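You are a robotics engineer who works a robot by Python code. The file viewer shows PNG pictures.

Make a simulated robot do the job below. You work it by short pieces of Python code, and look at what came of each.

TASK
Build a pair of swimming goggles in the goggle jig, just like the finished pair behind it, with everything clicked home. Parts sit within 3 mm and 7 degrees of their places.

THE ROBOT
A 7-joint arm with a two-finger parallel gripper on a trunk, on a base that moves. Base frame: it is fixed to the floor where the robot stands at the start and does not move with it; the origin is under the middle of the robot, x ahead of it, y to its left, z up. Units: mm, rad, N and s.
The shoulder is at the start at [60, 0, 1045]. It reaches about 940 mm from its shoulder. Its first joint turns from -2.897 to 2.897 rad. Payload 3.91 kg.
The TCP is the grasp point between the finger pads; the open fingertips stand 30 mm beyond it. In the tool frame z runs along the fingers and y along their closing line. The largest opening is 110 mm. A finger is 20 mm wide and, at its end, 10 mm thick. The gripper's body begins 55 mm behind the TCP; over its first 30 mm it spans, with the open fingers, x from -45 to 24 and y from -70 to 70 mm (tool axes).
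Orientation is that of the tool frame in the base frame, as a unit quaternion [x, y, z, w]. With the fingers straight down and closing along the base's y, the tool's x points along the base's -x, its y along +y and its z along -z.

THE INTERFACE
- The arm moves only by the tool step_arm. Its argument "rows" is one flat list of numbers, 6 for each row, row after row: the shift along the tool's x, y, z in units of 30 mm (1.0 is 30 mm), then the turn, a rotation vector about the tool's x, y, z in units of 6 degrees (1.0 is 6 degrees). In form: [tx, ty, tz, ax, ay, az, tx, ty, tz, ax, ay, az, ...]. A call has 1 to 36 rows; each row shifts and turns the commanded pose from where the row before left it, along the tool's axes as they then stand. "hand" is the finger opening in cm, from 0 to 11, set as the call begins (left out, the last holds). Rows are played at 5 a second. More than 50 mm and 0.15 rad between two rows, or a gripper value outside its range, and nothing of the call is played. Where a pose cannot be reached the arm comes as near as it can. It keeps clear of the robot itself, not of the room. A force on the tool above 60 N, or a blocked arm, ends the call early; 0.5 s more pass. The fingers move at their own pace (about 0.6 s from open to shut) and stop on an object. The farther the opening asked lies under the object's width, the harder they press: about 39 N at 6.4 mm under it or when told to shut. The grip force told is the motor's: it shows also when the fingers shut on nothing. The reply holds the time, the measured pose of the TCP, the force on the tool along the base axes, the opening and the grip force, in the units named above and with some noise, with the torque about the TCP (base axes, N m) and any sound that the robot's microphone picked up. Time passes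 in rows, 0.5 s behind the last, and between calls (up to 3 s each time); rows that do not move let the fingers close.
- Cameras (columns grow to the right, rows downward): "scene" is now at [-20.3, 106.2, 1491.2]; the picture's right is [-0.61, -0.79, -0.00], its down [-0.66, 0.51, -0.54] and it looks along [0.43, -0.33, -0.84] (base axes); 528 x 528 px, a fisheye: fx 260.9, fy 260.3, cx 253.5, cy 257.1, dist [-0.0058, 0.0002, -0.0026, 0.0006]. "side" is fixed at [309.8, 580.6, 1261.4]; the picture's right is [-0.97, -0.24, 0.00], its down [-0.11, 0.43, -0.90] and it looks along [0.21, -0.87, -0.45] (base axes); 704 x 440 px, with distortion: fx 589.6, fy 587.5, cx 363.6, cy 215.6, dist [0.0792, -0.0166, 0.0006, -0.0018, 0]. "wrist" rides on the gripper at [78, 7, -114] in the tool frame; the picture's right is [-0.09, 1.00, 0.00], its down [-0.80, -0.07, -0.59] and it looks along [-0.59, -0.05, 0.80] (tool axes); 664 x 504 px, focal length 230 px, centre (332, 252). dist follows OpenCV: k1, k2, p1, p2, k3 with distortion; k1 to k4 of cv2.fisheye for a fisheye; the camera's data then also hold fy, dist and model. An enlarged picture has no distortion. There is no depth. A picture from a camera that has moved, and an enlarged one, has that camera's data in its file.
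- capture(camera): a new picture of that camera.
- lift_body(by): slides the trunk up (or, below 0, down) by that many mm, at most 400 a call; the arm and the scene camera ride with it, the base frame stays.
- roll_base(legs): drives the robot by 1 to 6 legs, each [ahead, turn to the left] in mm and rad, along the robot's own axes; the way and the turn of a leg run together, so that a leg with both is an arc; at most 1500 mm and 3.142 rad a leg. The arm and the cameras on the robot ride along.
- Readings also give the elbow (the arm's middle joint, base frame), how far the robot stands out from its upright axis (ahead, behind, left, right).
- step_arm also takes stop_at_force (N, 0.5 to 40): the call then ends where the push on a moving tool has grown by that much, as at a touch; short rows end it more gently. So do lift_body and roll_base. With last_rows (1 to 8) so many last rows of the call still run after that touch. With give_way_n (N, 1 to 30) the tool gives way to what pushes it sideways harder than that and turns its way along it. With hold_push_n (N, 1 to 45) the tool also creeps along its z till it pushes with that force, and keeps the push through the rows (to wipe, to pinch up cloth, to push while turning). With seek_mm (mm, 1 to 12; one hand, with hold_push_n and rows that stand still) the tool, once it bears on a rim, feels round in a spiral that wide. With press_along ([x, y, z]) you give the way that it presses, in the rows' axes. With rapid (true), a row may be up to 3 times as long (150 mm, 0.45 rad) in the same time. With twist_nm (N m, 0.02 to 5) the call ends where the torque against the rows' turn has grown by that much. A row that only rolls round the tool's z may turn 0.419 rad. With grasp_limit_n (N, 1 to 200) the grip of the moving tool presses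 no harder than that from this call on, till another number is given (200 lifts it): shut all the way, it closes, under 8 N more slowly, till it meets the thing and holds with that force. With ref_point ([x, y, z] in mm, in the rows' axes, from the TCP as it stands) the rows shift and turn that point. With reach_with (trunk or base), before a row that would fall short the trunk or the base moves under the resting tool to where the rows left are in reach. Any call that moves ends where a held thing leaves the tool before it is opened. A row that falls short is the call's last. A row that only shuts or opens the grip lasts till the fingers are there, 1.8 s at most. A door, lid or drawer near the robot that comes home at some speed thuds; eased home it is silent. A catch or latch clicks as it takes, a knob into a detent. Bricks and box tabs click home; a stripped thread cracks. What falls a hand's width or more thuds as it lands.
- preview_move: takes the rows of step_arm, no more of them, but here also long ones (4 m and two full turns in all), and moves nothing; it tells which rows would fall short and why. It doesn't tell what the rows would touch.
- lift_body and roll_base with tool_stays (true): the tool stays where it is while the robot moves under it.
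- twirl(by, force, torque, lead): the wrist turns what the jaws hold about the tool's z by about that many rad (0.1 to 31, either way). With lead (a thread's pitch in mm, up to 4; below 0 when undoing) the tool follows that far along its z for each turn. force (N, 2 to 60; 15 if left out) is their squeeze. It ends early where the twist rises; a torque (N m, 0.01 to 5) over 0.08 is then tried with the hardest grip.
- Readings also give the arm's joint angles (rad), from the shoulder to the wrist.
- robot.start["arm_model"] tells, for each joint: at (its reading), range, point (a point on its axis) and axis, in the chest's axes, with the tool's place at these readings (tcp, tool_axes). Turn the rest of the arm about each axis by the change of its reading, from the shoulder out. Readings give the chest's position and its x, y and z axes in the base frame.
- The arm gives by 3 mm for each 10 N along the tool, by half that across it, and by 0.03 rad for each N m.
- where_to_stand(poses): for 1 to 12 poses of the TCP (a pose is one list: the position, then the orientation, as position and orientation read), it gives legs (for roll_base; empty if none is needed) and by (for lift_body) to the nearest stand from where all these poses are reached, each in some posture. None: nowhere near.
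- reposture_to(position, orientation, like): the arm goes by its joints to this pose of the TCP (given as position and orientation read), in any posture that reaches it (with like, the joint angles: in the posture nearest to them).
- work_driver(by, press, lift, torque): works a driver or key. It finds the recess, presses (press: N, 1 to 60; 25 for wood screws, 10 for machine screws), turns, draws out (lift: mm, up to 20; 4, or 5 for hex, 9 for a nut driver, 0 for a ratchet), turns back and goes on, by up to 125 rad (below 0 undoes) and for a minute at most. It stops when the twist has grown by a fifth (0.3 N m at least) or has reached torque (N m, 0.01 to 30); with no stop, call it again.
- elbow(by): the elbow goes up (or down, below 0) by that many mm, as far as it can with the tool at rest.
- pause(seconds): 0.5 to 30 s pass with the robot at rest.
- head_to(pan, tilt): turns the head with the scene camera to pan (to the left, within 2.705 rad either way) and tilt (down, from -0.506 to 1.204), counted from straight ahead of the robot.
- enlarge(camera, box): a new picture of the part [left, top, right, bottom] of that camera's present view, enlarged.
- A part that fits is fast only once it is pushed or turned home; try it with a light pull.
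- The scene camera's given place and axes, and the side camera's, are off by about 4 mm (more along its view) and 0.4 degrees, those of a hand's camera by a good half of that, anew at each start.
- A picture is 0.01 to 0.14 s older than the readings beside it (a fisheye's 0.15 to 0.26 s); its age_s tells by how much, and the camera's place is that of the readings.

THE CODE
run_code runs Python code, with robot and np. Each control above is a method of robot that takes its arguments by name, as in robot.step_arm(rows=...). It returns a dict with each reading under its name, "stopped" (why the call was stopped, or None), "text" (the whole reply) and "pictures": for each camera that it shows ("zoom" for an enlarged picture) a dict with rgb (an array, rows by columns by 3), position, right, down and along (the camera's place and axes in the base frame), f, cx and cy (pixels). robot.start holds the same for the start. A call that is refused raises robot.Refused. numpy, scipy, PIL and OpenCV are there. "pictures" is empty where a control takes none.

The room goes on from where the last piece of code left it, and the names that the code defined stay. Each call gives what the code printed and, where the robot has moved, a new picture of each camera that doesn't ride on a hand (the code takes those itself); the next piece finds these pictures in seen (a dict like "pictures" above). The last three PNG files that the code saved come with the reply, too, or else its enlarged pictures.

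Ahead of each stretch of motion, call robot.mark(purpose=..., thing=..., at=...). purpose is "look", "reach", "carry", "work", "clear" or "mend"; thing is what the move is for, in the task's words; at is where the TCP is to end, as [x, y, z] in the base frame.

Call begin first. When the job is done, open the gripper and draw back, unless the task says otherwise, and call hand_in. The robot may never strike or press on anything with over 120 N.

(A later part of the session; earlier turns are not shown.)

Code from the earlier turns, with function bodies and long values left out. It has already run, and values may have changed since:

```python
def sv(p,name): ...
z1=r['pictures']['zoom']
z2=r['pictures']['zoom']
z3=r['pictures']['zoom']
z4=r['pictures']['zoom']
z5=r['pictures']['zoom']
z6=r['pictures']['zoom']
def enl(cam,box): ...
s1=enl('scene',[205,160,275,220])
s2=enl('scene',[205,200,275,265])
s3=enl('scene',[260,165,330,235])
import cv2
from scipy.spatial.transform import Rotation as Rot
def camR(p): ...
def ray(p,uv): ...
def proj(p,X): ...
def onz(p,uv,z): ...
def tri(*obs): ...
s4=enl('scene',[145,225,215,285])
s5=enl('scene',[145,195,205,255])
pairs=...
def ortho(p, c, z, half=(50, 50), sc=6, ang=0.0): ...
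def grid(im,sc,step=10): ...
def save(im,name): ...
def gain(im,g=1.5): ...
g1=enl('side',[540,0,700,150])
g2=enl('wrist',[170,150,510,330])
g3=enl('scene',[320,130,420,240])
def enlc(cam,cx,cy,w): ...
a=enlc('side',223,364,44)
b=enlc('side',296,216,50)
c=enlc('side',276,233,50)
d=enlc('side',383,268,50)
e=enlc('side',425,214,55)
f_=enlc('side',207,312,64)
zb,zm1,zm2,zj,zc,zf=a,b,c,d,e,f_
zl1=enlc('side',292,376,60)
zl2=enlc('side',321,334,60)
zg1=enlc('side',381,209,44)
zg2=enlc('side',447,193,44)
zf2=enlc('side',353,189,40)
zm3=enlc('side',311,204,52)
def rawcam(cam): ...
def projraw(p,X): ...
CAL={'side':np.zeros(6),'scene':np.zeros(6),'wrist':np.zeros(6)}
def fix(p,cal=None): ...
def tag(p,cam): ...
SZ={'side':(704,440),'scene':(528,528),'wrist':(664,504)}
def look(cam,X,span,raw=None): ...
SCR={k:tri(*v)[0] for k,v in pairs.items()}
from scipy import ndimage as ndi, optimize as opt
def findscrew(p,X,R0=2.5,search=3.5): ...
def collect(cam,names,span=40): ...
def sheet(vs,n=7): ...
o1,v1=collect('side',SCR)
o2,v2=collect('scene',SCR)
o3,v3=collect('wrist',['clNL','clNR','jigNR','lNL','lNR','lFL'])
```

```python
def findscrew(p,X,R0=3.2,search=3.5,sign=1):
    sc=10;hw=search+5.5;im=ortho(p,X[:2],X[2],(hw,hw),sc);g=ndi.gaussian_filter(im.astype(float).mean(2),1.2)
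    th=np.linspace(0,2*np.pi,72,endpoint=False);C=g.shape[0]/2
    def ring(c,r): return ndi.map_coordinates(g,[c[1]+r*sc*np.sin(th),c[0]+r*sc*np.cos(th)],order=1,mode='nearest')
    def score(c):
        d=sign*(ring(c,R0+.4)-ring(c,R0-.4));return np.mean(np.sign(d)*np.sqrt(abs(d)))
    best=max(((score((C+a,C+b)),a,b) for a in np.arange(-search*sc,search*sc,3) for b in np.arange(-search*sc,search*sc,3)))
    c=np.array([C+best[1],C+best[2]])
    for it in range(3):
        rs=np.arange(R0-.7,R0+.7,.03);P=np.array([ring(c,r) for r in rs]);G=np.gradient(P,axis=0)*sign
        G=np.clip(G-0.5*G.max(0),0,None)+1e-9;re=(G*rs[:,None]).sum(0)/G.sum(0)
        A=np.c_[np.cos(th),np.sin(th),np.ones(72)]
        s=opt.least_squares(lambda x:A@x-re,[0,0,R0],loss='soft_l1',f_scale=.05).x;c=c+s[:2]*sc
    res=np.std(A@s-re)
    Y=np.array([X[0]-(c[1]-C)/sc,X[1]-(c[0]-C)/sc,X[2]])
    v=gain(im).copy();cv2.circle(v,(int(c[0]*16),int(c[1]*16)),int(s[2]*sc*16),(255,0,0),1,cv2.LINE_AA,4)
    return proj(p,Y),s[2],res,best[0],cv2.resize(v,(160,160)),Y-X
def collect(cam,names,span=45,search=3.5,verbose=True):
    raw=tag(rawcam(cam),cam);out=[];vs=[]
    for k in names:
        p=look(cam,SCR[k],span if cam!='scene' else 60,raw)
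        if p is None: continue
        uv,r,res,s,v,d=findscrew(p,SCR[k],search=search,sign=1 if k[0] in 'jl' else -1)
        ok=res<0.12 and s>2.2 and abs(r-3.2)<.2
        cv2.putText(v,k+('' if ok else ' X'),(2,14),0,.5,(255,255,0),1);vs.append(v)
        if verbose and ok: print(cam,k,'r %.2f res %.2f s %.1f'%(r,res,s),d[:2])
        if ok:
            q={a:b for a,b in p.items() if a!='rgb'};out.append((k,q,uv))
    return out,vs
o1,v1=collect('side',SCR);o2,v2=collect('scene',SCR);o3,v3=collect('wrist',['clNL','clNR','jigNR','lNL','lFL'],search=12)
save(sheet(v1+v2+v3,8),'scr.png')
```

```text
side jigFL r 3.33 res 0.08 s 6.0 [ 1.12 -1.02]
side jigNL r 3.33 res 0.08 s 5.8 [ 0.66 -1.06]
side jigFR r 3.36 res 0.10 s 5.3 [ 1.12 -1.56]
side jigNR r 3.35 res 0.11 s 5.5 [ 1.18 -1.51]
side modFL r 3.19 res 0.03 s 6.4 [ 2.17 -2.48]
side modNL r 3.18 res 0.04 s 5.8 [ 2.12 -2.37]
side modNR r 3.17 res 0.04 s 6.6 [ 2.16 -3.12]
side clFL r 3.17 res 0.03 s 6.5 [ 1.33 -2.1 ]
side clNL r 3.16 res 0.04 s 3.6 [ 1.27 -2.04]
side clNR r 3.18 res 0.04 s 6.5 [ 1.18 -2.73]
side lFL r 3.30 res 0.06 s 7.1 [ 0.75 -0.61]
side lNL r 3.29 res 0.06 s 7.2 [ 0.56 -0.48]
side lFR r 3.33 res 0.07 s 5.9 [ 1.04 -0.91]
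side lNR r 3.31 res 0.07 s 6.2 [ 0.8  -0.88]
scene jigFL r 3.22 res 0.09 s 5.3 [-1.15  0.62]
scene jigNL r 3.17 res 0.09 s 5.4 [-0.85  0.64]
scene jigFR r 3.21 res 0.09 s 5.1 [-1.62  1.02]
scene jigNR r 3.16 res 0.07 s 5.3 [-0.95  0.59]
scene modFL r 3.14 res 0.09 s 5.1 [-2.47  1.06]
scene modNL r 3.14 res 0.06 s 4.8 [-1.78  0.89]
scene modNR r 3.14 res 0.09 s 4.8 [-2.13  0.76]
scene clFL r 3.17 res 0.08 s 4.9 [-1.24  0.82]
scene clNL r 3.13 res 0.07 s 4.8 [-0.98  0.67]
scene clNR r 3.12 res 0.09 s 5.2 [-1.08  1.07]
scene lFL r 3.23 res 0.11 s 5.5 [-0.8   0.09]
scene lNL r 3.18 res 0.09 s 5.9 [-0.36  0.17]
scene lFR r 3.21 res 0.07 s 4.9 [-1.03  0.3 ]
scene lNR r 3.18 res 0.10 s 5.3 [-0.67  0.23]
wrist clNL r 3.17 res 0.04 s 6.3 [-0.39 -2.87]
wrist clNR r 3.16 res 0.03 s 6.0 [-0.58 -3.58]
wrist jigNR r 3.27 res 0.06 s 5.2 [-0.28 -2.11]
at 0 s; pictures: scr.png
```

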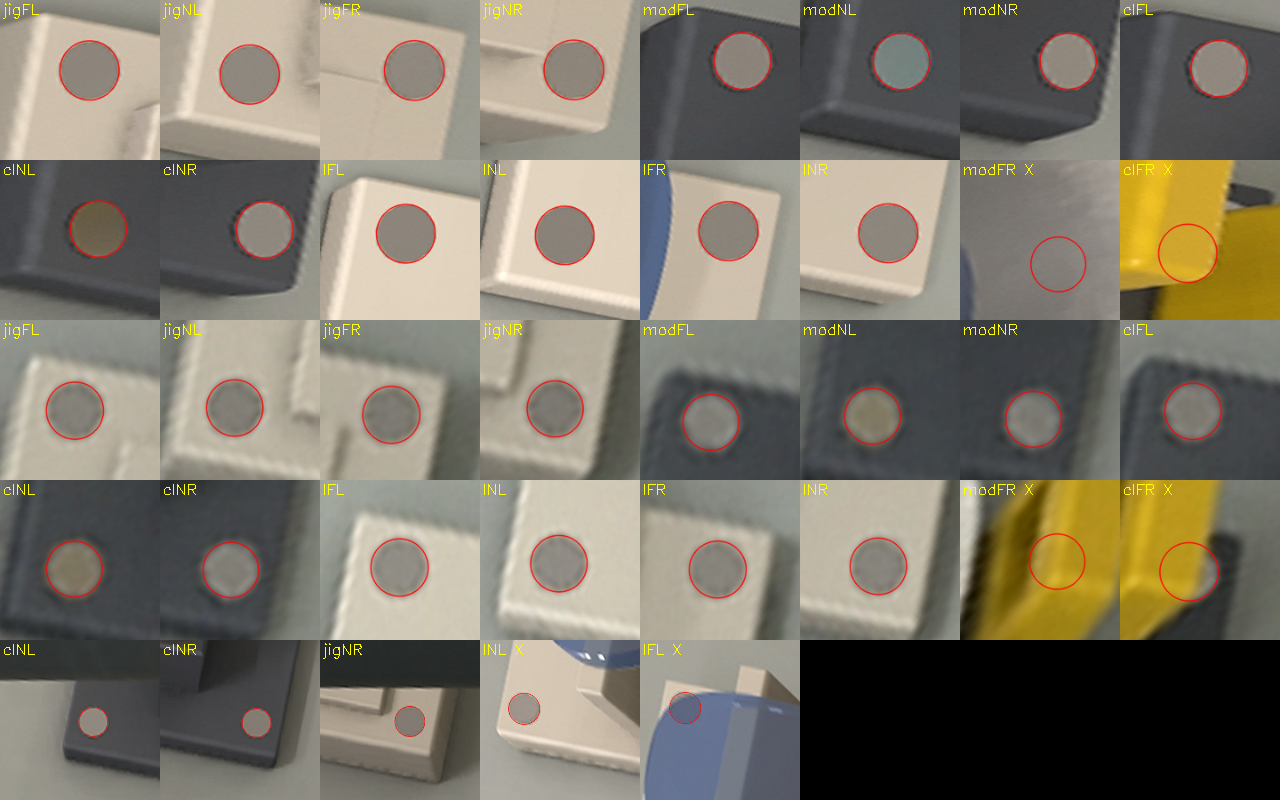

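```python
for k in ('modFR','clFR'): SCR[k]=SCR[k]
p=look('wrist',SCR['lNL']+[2,8,0],60);uv,r_,res,s,v,d=findscrew(p,SCR['lNL']+[2,8,0]);print(r_,res,s,d)
OBS=o1+o2+o3+[('lNL',{a:b for a,b in p.items() if a!='rgb'},uv)]
def plate(k): return k[:-2]
TOBS=[]
def BA(verbose=True):
    names=sorted({o[0] for o in OBS});pl=sorted({plate(k) for k in names});cams=['side','scene','wrist']
    views=sorted({tuple(o[1]['raw']['position']) for o in OBS if o[1]['cam']!='side'})
    x0=np.r_[np.concatenate([CAL[c] for c in cams]),np.concatenate([SCR[k][:2] for k in names]),[np.mean([SCR[k][2] for k in names if plate(k)==q]) for q in pl],np.zeros(6*len(views))]
    n=len(names)
    def un(x):
        cal={c:x[6*i:6*i+6] for i,c in enumerate(cams)}
        P={k:np.r_[x[18+2*i:20+2*i],x[18+2*n+pl.index(plate(k))]] for i,k in enumerate(names)}
        return cal,P,x[18+2*n+len(pl):].reshape(-1,6)
    def resid(x,split=False):
        cal,P,V=un(x);r=[]
        for k,p,uv in OBS:
            c2=cal if p['cam']=='side' else {p['cam']:cal[p['cam']]+V[views.index(tuple(p['raw']['position']))]}
            o,d=ray(fix(p,c2),uv);e=np.cross(P[k]-o,d);r.append(e/{'side':.06,'scene':.15,'wrist':.06}[p['cam']])
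        for X,p,uv,sg in TOBS:
            o,d=ray(fix(p,cal),uv);r.append(np.cross(X-o,d)/sg)
        pr=[cal[c]/(np.r_[2.5,2.5,4,[.005]*3]*(.6 if c=='wrist' else 1)) for c in cams]+[(V/np.r_[[VS[0]]*3,[VS[1]]*3]).ravel()]
        if split: return r
        return np.concatenate(r+pr)
    s=opt.least_squares(resid,x0,x_scale='jac');cal,P,V=un(s.x)
    sd=np.sqrt(np.diag(np.linalg.inv(s.jac.T@s.jac)))
    CAL.update({c:cal[c].copy() for c in cams});SCR.update(P)
    if verbose:
        print('cost',s.cost,'n',len(OBS))
        for i,c in enumerate(cams): print(c,cal[c][:3],np.degrees(cal[c][3:]),'sd',sd[6*i:6*i+3],np.degrees(sd[6*i+3:6*i+6]))
        for i,k in enumerate(names): print(k,P[k],sd[18+2*i:20+2*i],round(sd[18+2*n+pl.index(plate(k))],2))
        print('views',np.c_[V[:,:3],np.degrees(V[:,3:])])
VS=(0.15,0.0007)
BA()
def T_of(r): return np.array(r['position'],float),Rot.from_quat(r['orientation']).as_matrix()
def poly(im,p,X,col=(255,0,0),closed=True,k=1):
    uv=proj(p,np.asarray(X,float))*k+(k-1)/2
    cv2.polylines(im,[np.round(uv*16).astype(np.int32)],closed,col,1,cv2.LINE_AA,4)
def box(im,p,c,R,lo,hi,col=(255,0,0),k=1):
    q=np.array([[lo[0],lo[1]],[hi[0],lo[1]],[hi[0],hi[1]],[lo[0],hi[1]]])
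    a=np.c_[q,[lo[2]]*4]@R.T+c;b=np.c_[q,[hi[2]]*4]@R.T+c
    poly(im,p,a,col,k=k);poly(im,p,b,col,k=k)
    for i in range(4): poly(im,p,[a[i],b[i]],col,False,k=k)
def fingers(im,p,c,R,w,k=1):
    box(im,p,c,R,(-10,w/2,10),(10,w/2+10,30),(255,0,255),k);box(im,p,c,R,(-10,-w/2-10,10),(10,-w/2,30),(255,0,255),k)
c0,R0=T_of(robot.start)
ims=[]
for cam,X,sp in (('side',c0+[0,0,-20],170),('wrist',c0+[0,58,-20],60),('wrist',c0+[0,-58,-20],60),('scene',c0+[0,0,-20],170)):
    p=look(cam,X,sp);im=gain(p['rgb']).copy();fingers(im,p,c0,R0,110);ims.append(cv2.copyMakeBorder(im,0,528-im.shape[0],0,704-im.shape[1],0))
save(sheet(ims,2),'f.png')
```

```text
3.409132534834016 0.10673154237683233 5.195038044885695 [ 0.5  -0.14  0.  ]
cost 3.0505653016922563 n 32
side [0.31 0.44 3.23] [-0.01 -0.11  0.03] sd [1.96 1.9  3.1 ] [0.08 0.11 0.09]
scene [ 0.72 -0.97 -6.83] [ 0.02 -0.07  0.07] sd [1.83 1.66 2.38] [0.1  0.12 0.11]
wrist [ 0.45 -0.12  1.85] [-0.02  0.05  0.02] sd [1.45 1.34 1.91] [0.15 0.09 0.1 ]
clFL [ 454.27 -371.21  754.76] [2.04 1.66] 2.15
clNL [ 423.01 -365.01  754.76] [1.98 1.61] 2.15
clNR [ 405.94 -450.74  754.76] [2.03 1.78] 2.15
jigFL [ 516.55 -130.15  758.53] [2.03 1.57] 2.12
jigFR [ 479.99 -313.53  758.53] [2.05 1.6 ] 2.12
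jigNL [ 457.93 -118.51  758.53] [1.88 1.51] 2.12
jigNR [ 421.4  -301.88  758.53] [1.91 1.51] 2.12
lFL [554.88  92.54 754.51] [2.12 1.9 ] 2.14
lFR [521.41 -75.35 754.51] [2.04 1.64] 2.14
lNL [507.96 101.87 754.51] [1.99 1.87] 2.14
lNR [474.5  -66.02 754.51] [1.91 1.59] 2.14
modFL [ 702.28 -258.38  754.7 ] [2.61 1.83] 2.21
modNL [ 647.58 -247.54  754.7 ] [2.44 1.74] 2.21
modNR [ 610.99 -430.88  754.7 ] [2.45 1.9 ] 2.21
views [[ 0.   -0.   -0.01  0.   -0.    0.  ]
 [ 0.   -0.    0.01 -0.    0.    0.  ]]
at 0 s; pictures: f.png
```

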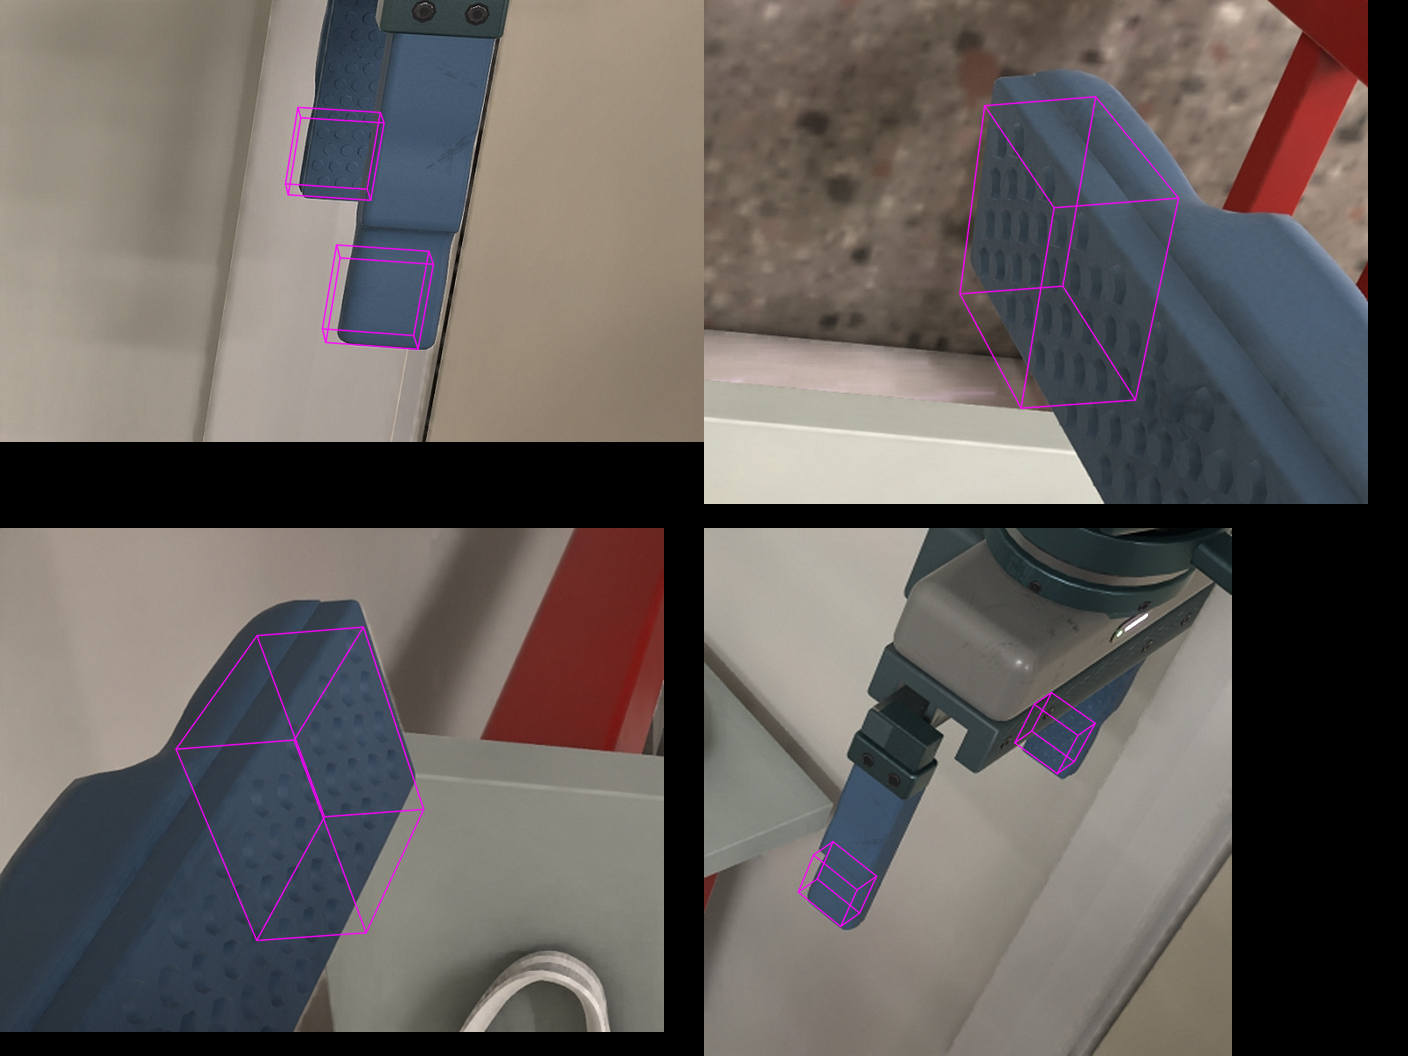

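```python
c0=np.array([185.0,-401.85,998.8])
F=[];ims=[]
for cam,X,sp in (('side',c0+[-3,60,-20],60),('side',c0+[-3,-55,-20],60),('wrist',c0+[0,58,-24],45),('wrist',c0+[0,-58,-24],45)):
    p=look(cam,X,sp);F.append(p);im=gain(p['rgb'],2).copy();fingers(im,p,c0+[-3,0,0],R0,110);ims.append(cv2.copyMakeBorder(im,0,504-im.shape[0],0,704-im.shape[1],0))
save(sheet(ims,2),'f.png')
```

```text
at 0 s; pictures: f.png
```

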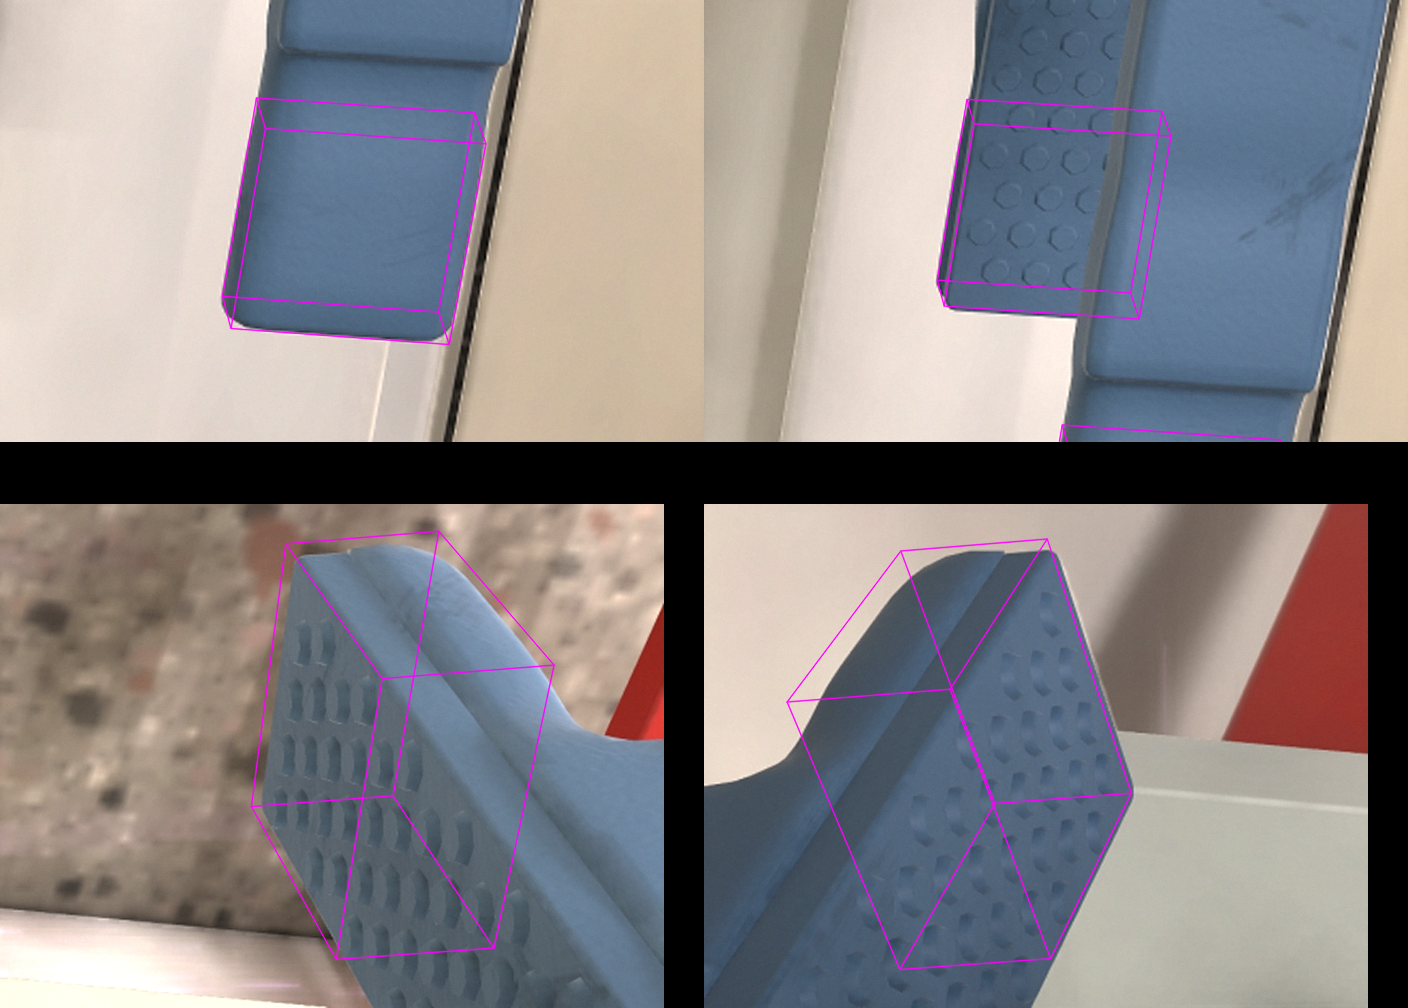

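```python
def nr(p): return {a:b for a,b in p.items() if a!='rgb'}
def tl(v): return c0+R0@np.array(v,float)
TOBS=[(tl((10,55,30)),nr(F[2]),(296,49),.5),(tl((-10,55,30)),nr(F[2]),(262,311),.5),(tl((10,-55,30)),nr(F[3]),(350,45),.5),(tl((-10,-55,30)),nr(F[3]),(431,293),.5),
(tl((-10,65,30)),nr(F[0]),(232,331),.6),(tl((10,65,30)),nr(F[0]),(449,347),.6),(tl((-10,-55,30)),nr(F[1]),(240,310),.6)]
BA()
def jigframe():
    global JC,JA,JR
    JC=np.mean([SCR['jig'+k] for k in('FL','FR','NL','NR')],0)
    u=SCR['jigFL']+SCR['jigNL']-SCR['jigFR']-SCR['jigNR'];JA=np.arctan2(-u[0],u[1]);JR=Rot.from_euler('z',JA).as_matrix()
    print('jig',JC,np.degrees(JA))
jigframe()
def J(a,b,z): return np.r_[(JC+JR@[a,b,0])[:2],z]   # a: away from robot, b: left
def toJ(X): return np.r_[(JR.T@(np.asarray(X)-JC))[:2],X[2]]
for k in SCR: print(k,toJ(SCR[k]))
PJ={c:[look(c,J(0,s*45,761),130) for s in(1,-1)] for c in('side','scene')}
save(np.vstack([np.hstack([grid(gain(ortho(PJ[c][i],J(0,s*50,0),JC[2]+2,(50,38),7,JA)),7) for i,s in enumerate((1,-1))]) for c in PJ]),'jig.png')
```

```text
cost 5.300575027044383 n 32
side [-1.05 -0.13  3.68] [-0.   -0.02  0.05] sd [1.7  0.99 3.02] [0.06 0.08 0.08]
scene [ 0.33 -2.53 -5.47] [-0.01 -0.01  0.13] sd [1.54 1.29 1.94] [0.1  0.11 0.1 ]
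wrist [0.08 1.31 3.75] [0.11 0.02 0.09] sd [0.35 0.43 0.63] [0.1  0.08 0.08]
clFL [ 457.33 -371.5   754.83] [0.93 0.65] 0.86
clNL [ 426.05 -365.33  754.83] [0.84 0.58] 0.86
clNR [ 409.1  -451.08  754.83] [0.81 0.58] 0.86
jigFL [ 519.29 -130.38  758.59] [1.19 1.02] 0.84
jigFR [ 482.98 -313.81  758.59] [1.01 0.72] 0.84
jigNL [ 460.62 -118.8   758.59] [1.02 0.98] 0.84
jigNR [ 424.34 -302.21  758.59] [0.84 0.61] 0.84
lFL [557.35  92.39 754.55] [1.48 1.57] 0.89
lFR [524.09 -75.59 754.55] [1.25 1.16] 0.89
lNL [510.39 101.67 754.55] [1.35 1.56] 0.89
lNR [477.14 -66.31 754.55] [1.11 1.13] 0.89
modFL [ 705.3  -258.4   754.78] [1.73 1.11] 1.01
modNL [ 650.54 -247.61  754.78] [1.55 1.02] 1.01
modNR [ 614.19 -431.01  754.78] [1.4  0.89] 1.01
views [[ 0.   -0.01 -0.01 -0.   -0.    0.  ]
 [ 0.    0.01  0.    0.01  0.    0.  ]]
jig [ 471.81 -216.3   758.59] -11.195086788603597
jigFL [ 29.9   93.51 758.59]
jigNL [-29.9   93.47 758.59]
jigFR [ 29.89 -93.48 758.59]
jigNR [-29.89 -93.5  758.59]
modFL [237.22   4.04 754.78]
modNL [181.41   3.99 754.78]
modNR [ 181.36 -182.98  754.78]
clFL [  15.93 -155.06  754.83]
clNL [ -15.95 -155.08  754.83]
clNR [ -15.94 -242.49  754.83]
lFL [ 23.98 319.43 754.55]
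lNL [-23.89 319.41 754.55]
lFR [ 23.97 148.18 754.55]
lNR [-23.89 148.17 754.55]
modFR [ 234.46 -180.6   754.61]
clFR [  12.99 -239.51  754.99]
at 0 s; pictures: jig.png
```

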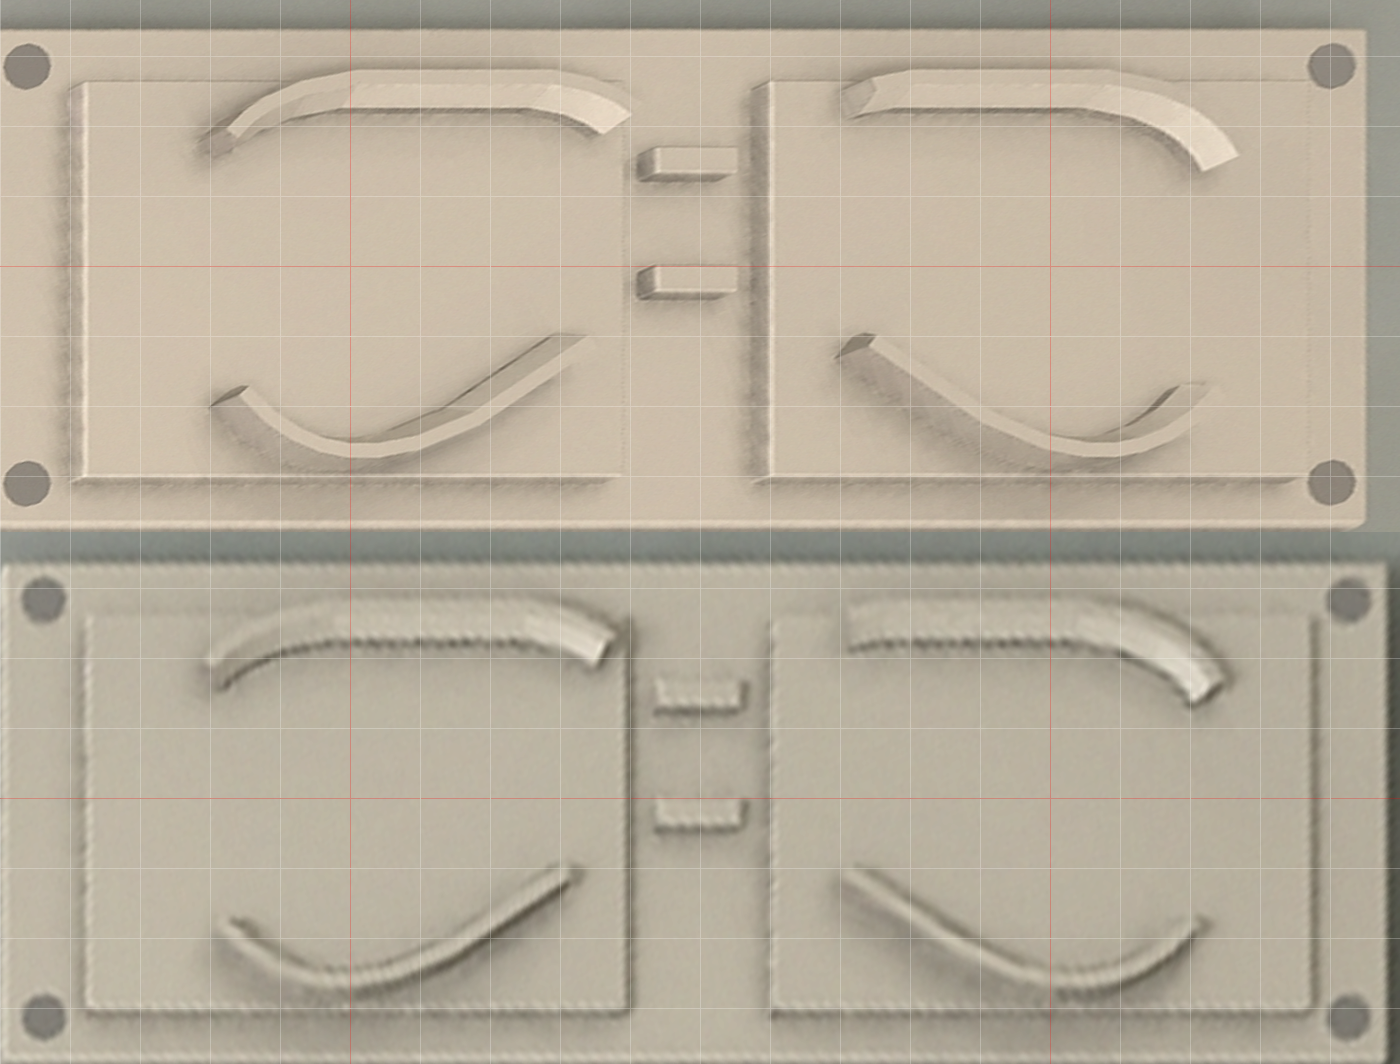

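```python
ZT=JC[2]-8.1
q=fix(zb)
A_=onz(q,(313,386),ZT);B_=onz(q,(213,329),ZT);C_=onz(q,(498,251),ZT)
print(A_,B_,C_,np.linalg.norm(A_-B_),np.linalg.norm(A_-C_),np.degrees(np.arctan2(*(B_-A_)[1::-1])),np.degrees(np.arctan2(*(C_-A_)[1::-1])))
bc=(B_+C_)/2;ba=np.arctan2(*(C_-A_)[1::-1])+np.pi/2
def Rz(a): return Rot.from_euler('z',a).as_matrix()
def drawbridge(im,p,c,R,k=1):
    box(im,p,c,R,(-6,-12,0),(6,12,5),k=k);box(im,p,c,R,(-6,-2.5,5),(6,2.5,19),(0,0,255),k)
    for s in(1,-1): box(im,p,c,R,(-3.7,s*8.3-1.5,5),(3.7,s*8.3+1.5,11),(0,160,0),k)
ims=[]
for p in (q,look('scene',bc+[0,0,8],60)):
    im=gain(p['rgb']).copy();drawbridge(im,p,bc,Rz(ba));ims.append(cv2.copyMakeBorder(im,0,528-im.shape[0],0,704-im.shape[1],0))
save(sheet(ims,2),'f.png');print(bc,np.degrees(ba))
```

```text
[620.92  59.58 750.49] [631.69  55.34 750.49] [613.45  41.28 750.49] 11.57842859092592 19.761575716138243 -21.482024257438425 -112.19171146411243
[622.57  48.31 750.49] -22.191711464112434
at 0 s; pictures: f.png
```

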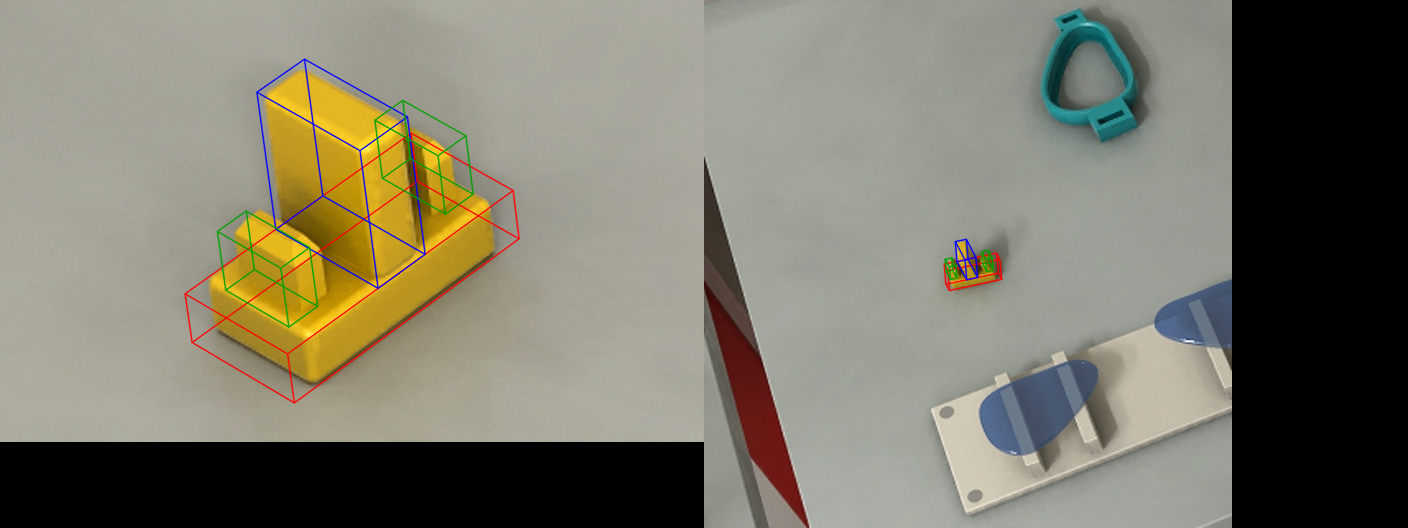

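```python
w0=fix(tag(rawcam('wrist'),'wrist'))
pw=fix(tag(enl('wrist',[220,60,400,260]),'wrist'));save(gain(pw['rgb']),'wall.png')
for uv in ((293,150),(293,110),(291,50)): print('floor edge',toJ(onz(w0,uv,0)))
for uv in ((527,372),(213,0),(400,230)): print('table edge',toJ(onz(fix(s3),uv,ZT)))
RD=np.diag([-1.,1,-1])
def RY(yaw): return Rz(yaw)@RD
CMD=[np.array([185.0,-401.85,998.8]),RY(0)]
LOG=[]
def rows_from(poses,start=None):
    c,R=start or CMD;rows=[]
    for c2,R2 in poses:
        rows+=list(R.T@(c2-c)/30)+list(Rot.from_matrix(R.T@R2).as_rotvec()/np.radians(6));c,R=c2,R2
    return [float(x) for x in rows]
def path(pts,R1=None,turn=None,rad=40,step=42,rot=(0,1),start=None,nmin=2):
    c,R=start or CMD;P=[c]+[np.array(p,float) for p in pts];D=[P[0]]
    for i in range(1,len(P)-1):
        a,b=P[i-1]-P[i],P[i+1]-P[i];la,lb=np.linalg.norm(a),np.linalg.norm(b)
        A=P[i]+a/la*min(rad,la*.5);B=P[i]+b/lb*min(rad,lb*.5)
        D+=[(1-t)**2*A+2*t*(1-t)*P[i]+t*t*B for t in np.linspace(0,1,12)]
    D=np.array(D+[P[-1]]);s=np.r_[0,np.cumsum(np.linalg.norm(np.diff(D,axis=0),axis=1))]+np.arange(len(D))*1e-9;L=s[-1]
    R1=R if R1 is None else R1
    if turn is None: turn=Rot.from_matrix(R1@R.T).as_rotvec()[2]
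    rest=Rot.from_matrix(R1@(Rz(turn)@R).T).as_rotvec()
    def ease(t,e=.25):
        t=np.clip(t,0,1);v=1/(1-e)
        return np.where(t<e,v*t*t/(2*e),np.where(t>1-e,1-v*(1-t)**2/(2*e),v*(t-e/2)))
    for n in range(nmin,37):
        t=np.arange(n+1)/n;u=ease(t);w=ease((t-rot[0])/(rot[1]-rot[0]),.15)
        if np.diff(u).max()*L<=step and np.diff(w).max()*(abs(turn)+np.linalg.norm(rest))<=.145: break
    else: raise ValueError('too long')
    return [(np.array([np.interp(ui*L,s,D[:,k]) for k in range(3)]),Rot.from_rotvec(rest*wi).as_matrix()@Rz(turn*wi)@R) for ui,wi in zip(u[1:],w[1:])]
def yawof(R): return np.arctan2(-R[0,1],R[1,1])
def show(r):
    c,R=T_of(r)
    print('t',r['time'],'stop',r['stopped'],'pos',c,'J',toJ(c-[0,0,30]),'yaw %.2f'%np.degrees(yawof(R)),'err',c-CMD[0],np.degrees(Rot.from_matrix(R@CMD[1].T).as_rotvec()),'F',r['contact_force'],'T',r['torque'],'w',r['width'],r['finger_force'],'q',r['joint angles'])
    ex={k:v for k,v in r.items() if k not in robot.start}
    if ex: print('   ',ex)
def run(poses,**kw):
    global LAST
    r=robot.step_arm(rows=rows_from(poses),**kw);CMD[:]=[poses[-1][0].copy(),poses[-1][1].copy()];LAST=r;LOG.append({k:v for k,v in r.items() if k!='pictures'});show(r);return r
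def prev(poses):
    r=robot.preview_move(rows=rows_from(poses));print(r['text']);return r
P1=path([[500,-90,960],[bc[0],bc[1],900],[bc[0],bc[1],ZT+30+55]],RY(ba),rad=120)
print(len(P1));prev(P1)
```

```text
floor edge [ -52.74 -395.66    0.  ]
floor edge [-208.   -396.88    0.  ]
floor edge [-394.62 -405.6     0.  ]
table edge [ -70.19 -374.99  750.49]
table edge [ 294.74 -388.    750.49]
table edge [  57.05 -375.63  750.49]
22
every row is in reach
at 0 s; pictures: scene, side, wall.png
```

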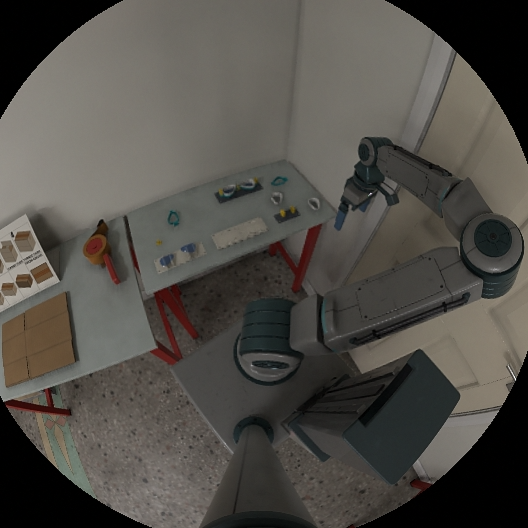

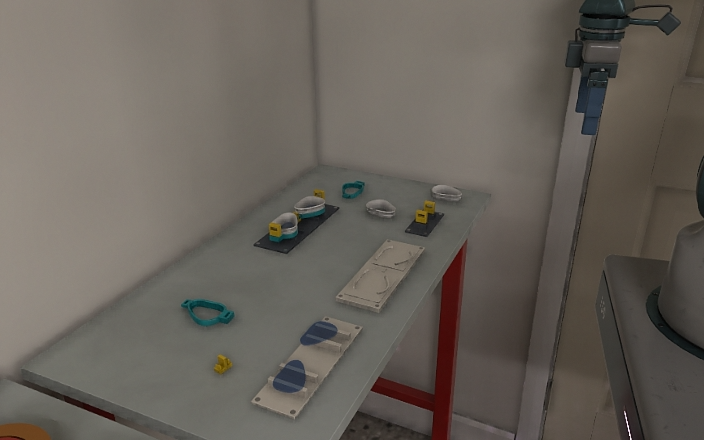

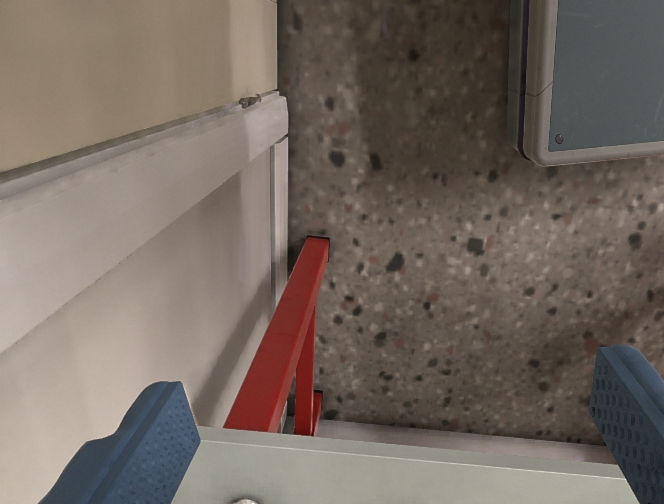

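```python
robot.mark(purpose='reach',thing='nose bridge',at=[float(bc[0]),float(bc[1]),float(ZT+42.3)])
P1=path([[bc[0]-20,bc[1]-20,885],[bc[0],bc[1],ZT+30+45]],RY(ba),rad=80)
r=run(P1,hand=2.4)
print(r['text'])
w=tag(rawcam('wrist'),'wrist');save(w['rgb'],'w.png')
c,R=T_of(r);print(R.T@(w['position']-c))
o,v=collect('wrist',[k for k in SCR if k not in('modFR','clFR')],search=4)
save(sheet(v,7),'scr.png')
```

```text
t 4.8 stop None pos [622.6  49.4 825.2] J [ 96.34 289.92 795.2 ] yaw -22.37 err [ 0.03  1.09 -0.29] [ 0.07  0.34 -0.18] F [-0.5, 0.3, -0.3] T [0.01, -0.02, -0.01] w 24.1 0.1 q [-2.613, -1.127, -2.145, 1.59, -1.063, 1.051, 1.178]
    {"joints allow a turn about the tool's z of": [2.094, -4.189]}
time: 4.8
position: [622.6, 49.4, 825.2]
orientation: [0.194, 0.981, 0.0, -0.003]
contact_force: [-0.5, 0.3, -0.3]
torque: [0.01, -0.02, -0.01]
width: 24.1
finger_force: 0.1
joint angles: [-2.613, -1.127, -2.145, 1.59, -1.063, 1.051, 1.178]
elbow: [381.2, -149.7, 1190.9]
joints allow a turn about the tool's z of: [2.094, -4.189]
trunk travel left (down, up): [-490.0, 120.0]
robot x, y, heading: [0.7, 3.1, -0.002]
stands out: [681.0, 250.0, 258.0, 258.0]
chest position: [1.5, -0.9, 1045.5]
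chest axes: [[1.0, 0.0, -0.0001], [0.0, 1.0, 0.0], [0.0001, 0.0, 1.0]]
head pan, tilt: [-0.66, 0.995]
[  77.92    6.03 -112.55]
wrist lFL r 3.10 res 0.03 s 7.7 [2.11 1.83]
at 5 s; pictures: scene, side, w.png, scr.png
```

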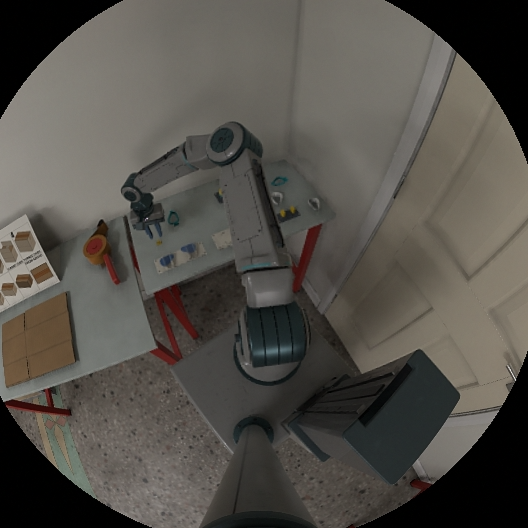

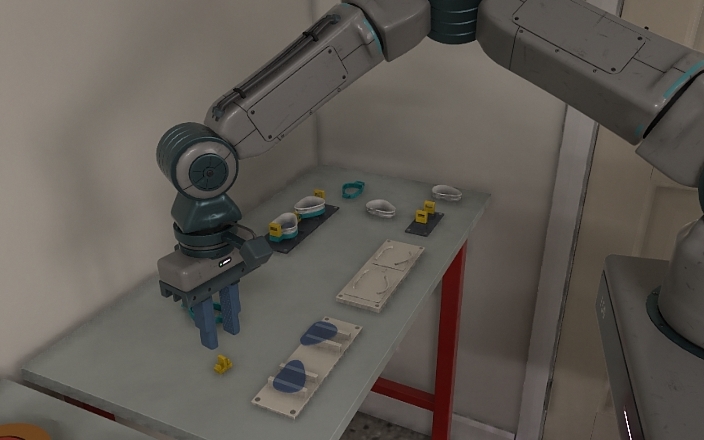

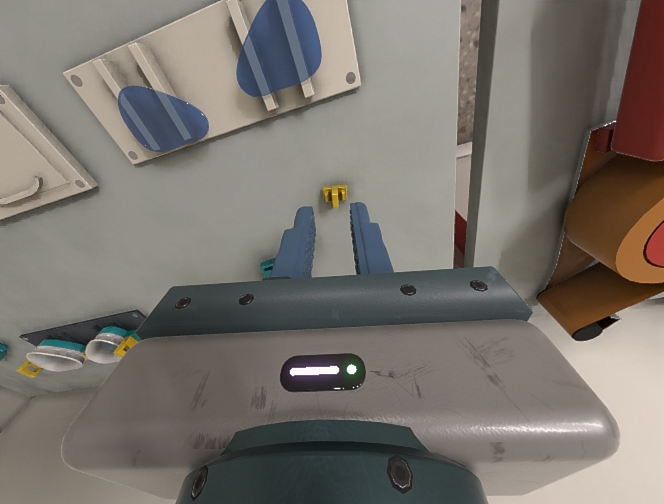

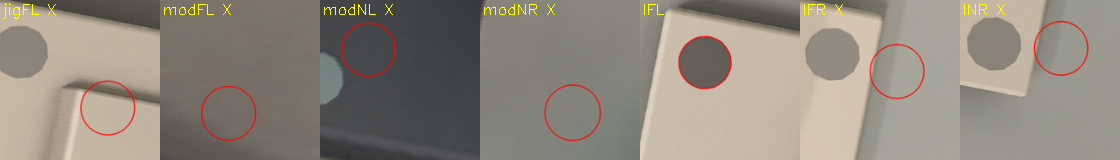

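```python
print(nr(seen['scene']))
o,v=collect('wrist',['jigFL','modNL','modNR','lFL','lFR','lNR'],search=12,span=70)
OBS+=o
BA();jigframe()
save(sheet(v,7),'scr.png')
```

```text
{'position': array([ -20.1,  106.4, 1492. ]), 'right': array([-0.61, -0.79,  0.  ]), 'down': array([-0.66,  0.51, -0.54]), 'along': array([ 0.43, -0.33, -0.84]), 'f': 260.9, 'cx': 253.5, 'cy': 257.1, 'fy': 260.3, 'dist': array([-0.01,  0.  , -0.  ,  0.  ]), 'model': 'fisheye', 'age_s': 0.227}
wrist jigFL r 3.21 res 0.06 s 5.5 [3.36 7.11]
wrist modNL r 3.09 res 0.03 s 5.7 [0.19 9.96]
wrist lFL r 3.09 res 0.03 s 7.9 [2.11 1.84]
wrist lFR r 3.18 res 0.05 s 5.5 [3.13 5.72]
wrist lNR r 3.17 res 0.05 s 5.7 [4.29 5.48]
cost 22.255393045359206 n 37
side [-2.66  1.98  0.06] [-0.02 -0.03  0.16] sd [0.92 0.67 0.66] [0.05 0.06 0.04]
scene [-2.26 -2.76 -8.91] [ 0.08 -0.12  0.22] sd [1.38 1.14 0.62] [0.09 0.09 0.05]
wrist [0.35 2.1  1.32] [-0.04  0.15  0.16] sd [0.29 0.28 0.43] [0.06 0.04 0.05]
clFL [ 458.39 -371.87  752.64] [0.33 0.32] 0.44
clNL [ 426.98 -365.72  752.64] [0.32 0.3 ] 0.44
clNR [ 410.02 -452.26  752.64] [0.36 0.31] 0.44
jigFL [ 520.38 -129.1   756.5 ] [0.28 0.32] 0.44
jigFR [ 484.07 -313.64  756.5 ] [0.31 0.33] 0.44
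jigNL [ 461.44 -117.58  756.5 ] [0.27 0.32] 0.44
jigNR [ 425.17 -302.07  756.5 ] [0.29 0.3 ] 0.44
lFL [558.29  94.78 752.34] [0.35 0.34] 0.45
lFR [525.11 -74.06 752.34] [0.29 0.33] 0.45
lNL [511.18 104.01 752.34] [0.35 0.35] 0.45
lNR [477.98 -64.85 752.34] [0.29 0.33] 0.45
modFL [ 707.28 -257.7   752.3 ] [0.39 0.41] 0.59
modNL [ 652.3  -246.99  752.3 ] [0.34 0.4 ] 0.59
modNR [ 616.08 -431.65  752.3 ] [0.39 0.44] 0.59
views [[-0.01 -0.01 -0.01  0.   -0.    0.  ]
 [-0.05 -0.06  0.04 -0.03 -0.   -0.03]
 [-0.    0.09 -0.14  0.03  0.02  0.04]]
jig [ 472.76 -215.6   756.5 ] -11.126122011371631
at 5 s; pictures: scr.png
```

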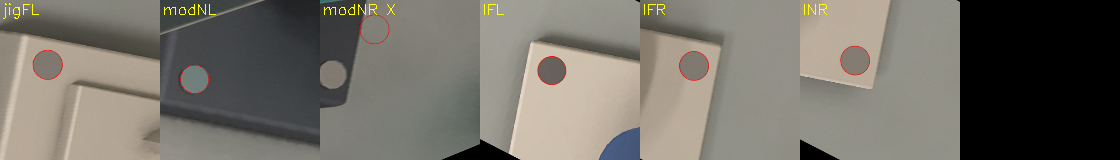

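```python
o,v=collect('wrist',['modNR'],search=4,span=70);OBS+=o
o,v=collect('scene',['lFL','lNL','lFR','lNR','jigFL','jigNL','clNR','clNL','modFL'],search=3,verbose=False);OBS+=o
BA();jigframe();ZT=JC[2]-8.2
for k in SCR: print(k,toJ(SCR[k]))
print(camR(w0['raw'])@R0,'\n',np.degrees(Rot.from_matrix((camR(w0['raw'])@R0).T@(camR(w)@R)).as_rotvec()))
def drawbridge(im,p,c,R,k=1):
    box(im,p,c,R,(-6,-10,0),(6,10,5),k=k);box(im,p,c,R,(-5.7,-2.5,5),(5.7,2.5,18.5),(0,0,255),k)
    for s in(1,-1): box(im,p,c,R,(-3.6,s*6.8-1.3,5),(3.6,s*6.8+1.3,10),(0,160,0),k)
q=fix(zb);A_=onz(q,(313,386),ZT);B_=onz(q,(213,329),ZT);C_=onz(q,(498,251),ZT);bc=(B_+C_)/2;print(bc)
def pad(im,h=504,w=704): return cv2.copyMakeBorder(im[:h,:w],0,max(0,h-im.shape[0]),0,max(0,w-im.shape[1]),0)
ims=[];F2=[]
for cam,X,sp in (('side',c+[0,0,-25],70),('side',bc+[0,0,8],60),('wrist',c+[0,0,-24],60),('wrist',bc+[0,0,8],45)):
    p=look(cam,X,sp);F2.append(p);im=gain(p['rgb'],1.5).copy();fingers(im,p,c,R,24);drawbridge(im,p,bc,Rz(ba));ims.append(pad(im))
save(sheet(ims,2),'f.png')
```

```text
wrist modNR r 3.17 res 0.04 s 6.8 [-0.45  1.46]
cost 23.399350680204815 n 46
side [-2.93  1.93  0.05] [-0.01 -0.05  0.17] sd [0.83 0.64 0.65] [0.04 0.05 0.04]
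scene [-2.29 -3.11 -9.07] [ 0.11 -0.13  0.22] sd [1.27 0.98 0.55] [0.07 0.08 0.05]
wrist [0.29 2.14 1.29] [-0.05  0.14  0.15] sd [0.28 0.27 0.43] [0.06 0.04 0.04]
clFL [ 458.34 -371.88  752.56] [0.32 0.32] 0.41
clNL [ 426.93 -365.73  752.56] [0.31 0.29] 0.41
clNR [ 409.95 -452.26  752.56] [0.34 0.31] 0.41
jigFL [ 520.38 -129.1   756.42] [0.28 0.31] 0.4
jigFR [ 484.03 -313.63  756.42] [0.3  0.32] 0.4
jigNL [ 461.45 -117.59  756.42] [0.27 0.32] 0.4
jigNR [ 425.14 -302.06  756.42] [0.28 0.29] 0.4
lFL [558.32  94.83 752.32] [0.34 0.33] 0.42
lFR [525.12 -74.   752.32] [0.29 0.32] 0.42
lNL [511.22 104.08 752.32] [0.34 0.34] 0.42
lNR [477.99 -64.8  752.32] [0.28 0.32] 0.42
modFL [ 707.24 -257.69  752.22] [0.38 0.39] 0.53
modNL [ 652.3  -246.96  752.22] [0.33 0.38] 0.53
modNR [ 615.98 -431.63  752.22] [0.37 0.41] 0.53
views [[-0.01 -0.01 -0.02  0.    0.    0.  ]
 [ 0.   -0.    0.    0.   -0.01 -0.  ]
 [-0.05 -0.06  0.05 -0.04  0.01 -0.02]
 [ 0.    0.1  -0.16  0.03  0.01  0.03]]
jig [ 472.75 -215.6   756.42] -11.139323787353002
jigFL [ 30.02  94.07 756.42]
jigNL [-30.02  93.98 756.42]
jigFR [ 30.01 -94.01 756.42]
jigNR [-30.01 -94.04 756.42]
modFL [238.21   4.   752.22]
modNL [182.22   3.91 752.22]
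modNR [ 182.27 -184.29  752.22]
clFL [  16.05 -156.12  752.56]
clNL [ -15.96 -156.16  752.56]
clNR [ -15.9  -244.34  752.56]
lFL [ 23.98 321.11 752.32]
lNL [-24.02 321.09 752.32]
lFR [ 24.03 149.04 752.32]
lNR [-23.99 148.97 752.32]
modFR [ 233.49 -181.7   754.61]
clFR [  11.97 -240.4   754.99]
[[-0.09  1.    0.  ]
 [-0.8  -0.07 -0.59]
 [-0.59 -0.05  0.8 ]] 
 [0.04 0.08 0.16]
[623.77  50.71 748.22]
at 5 s; pictures: f.png
```

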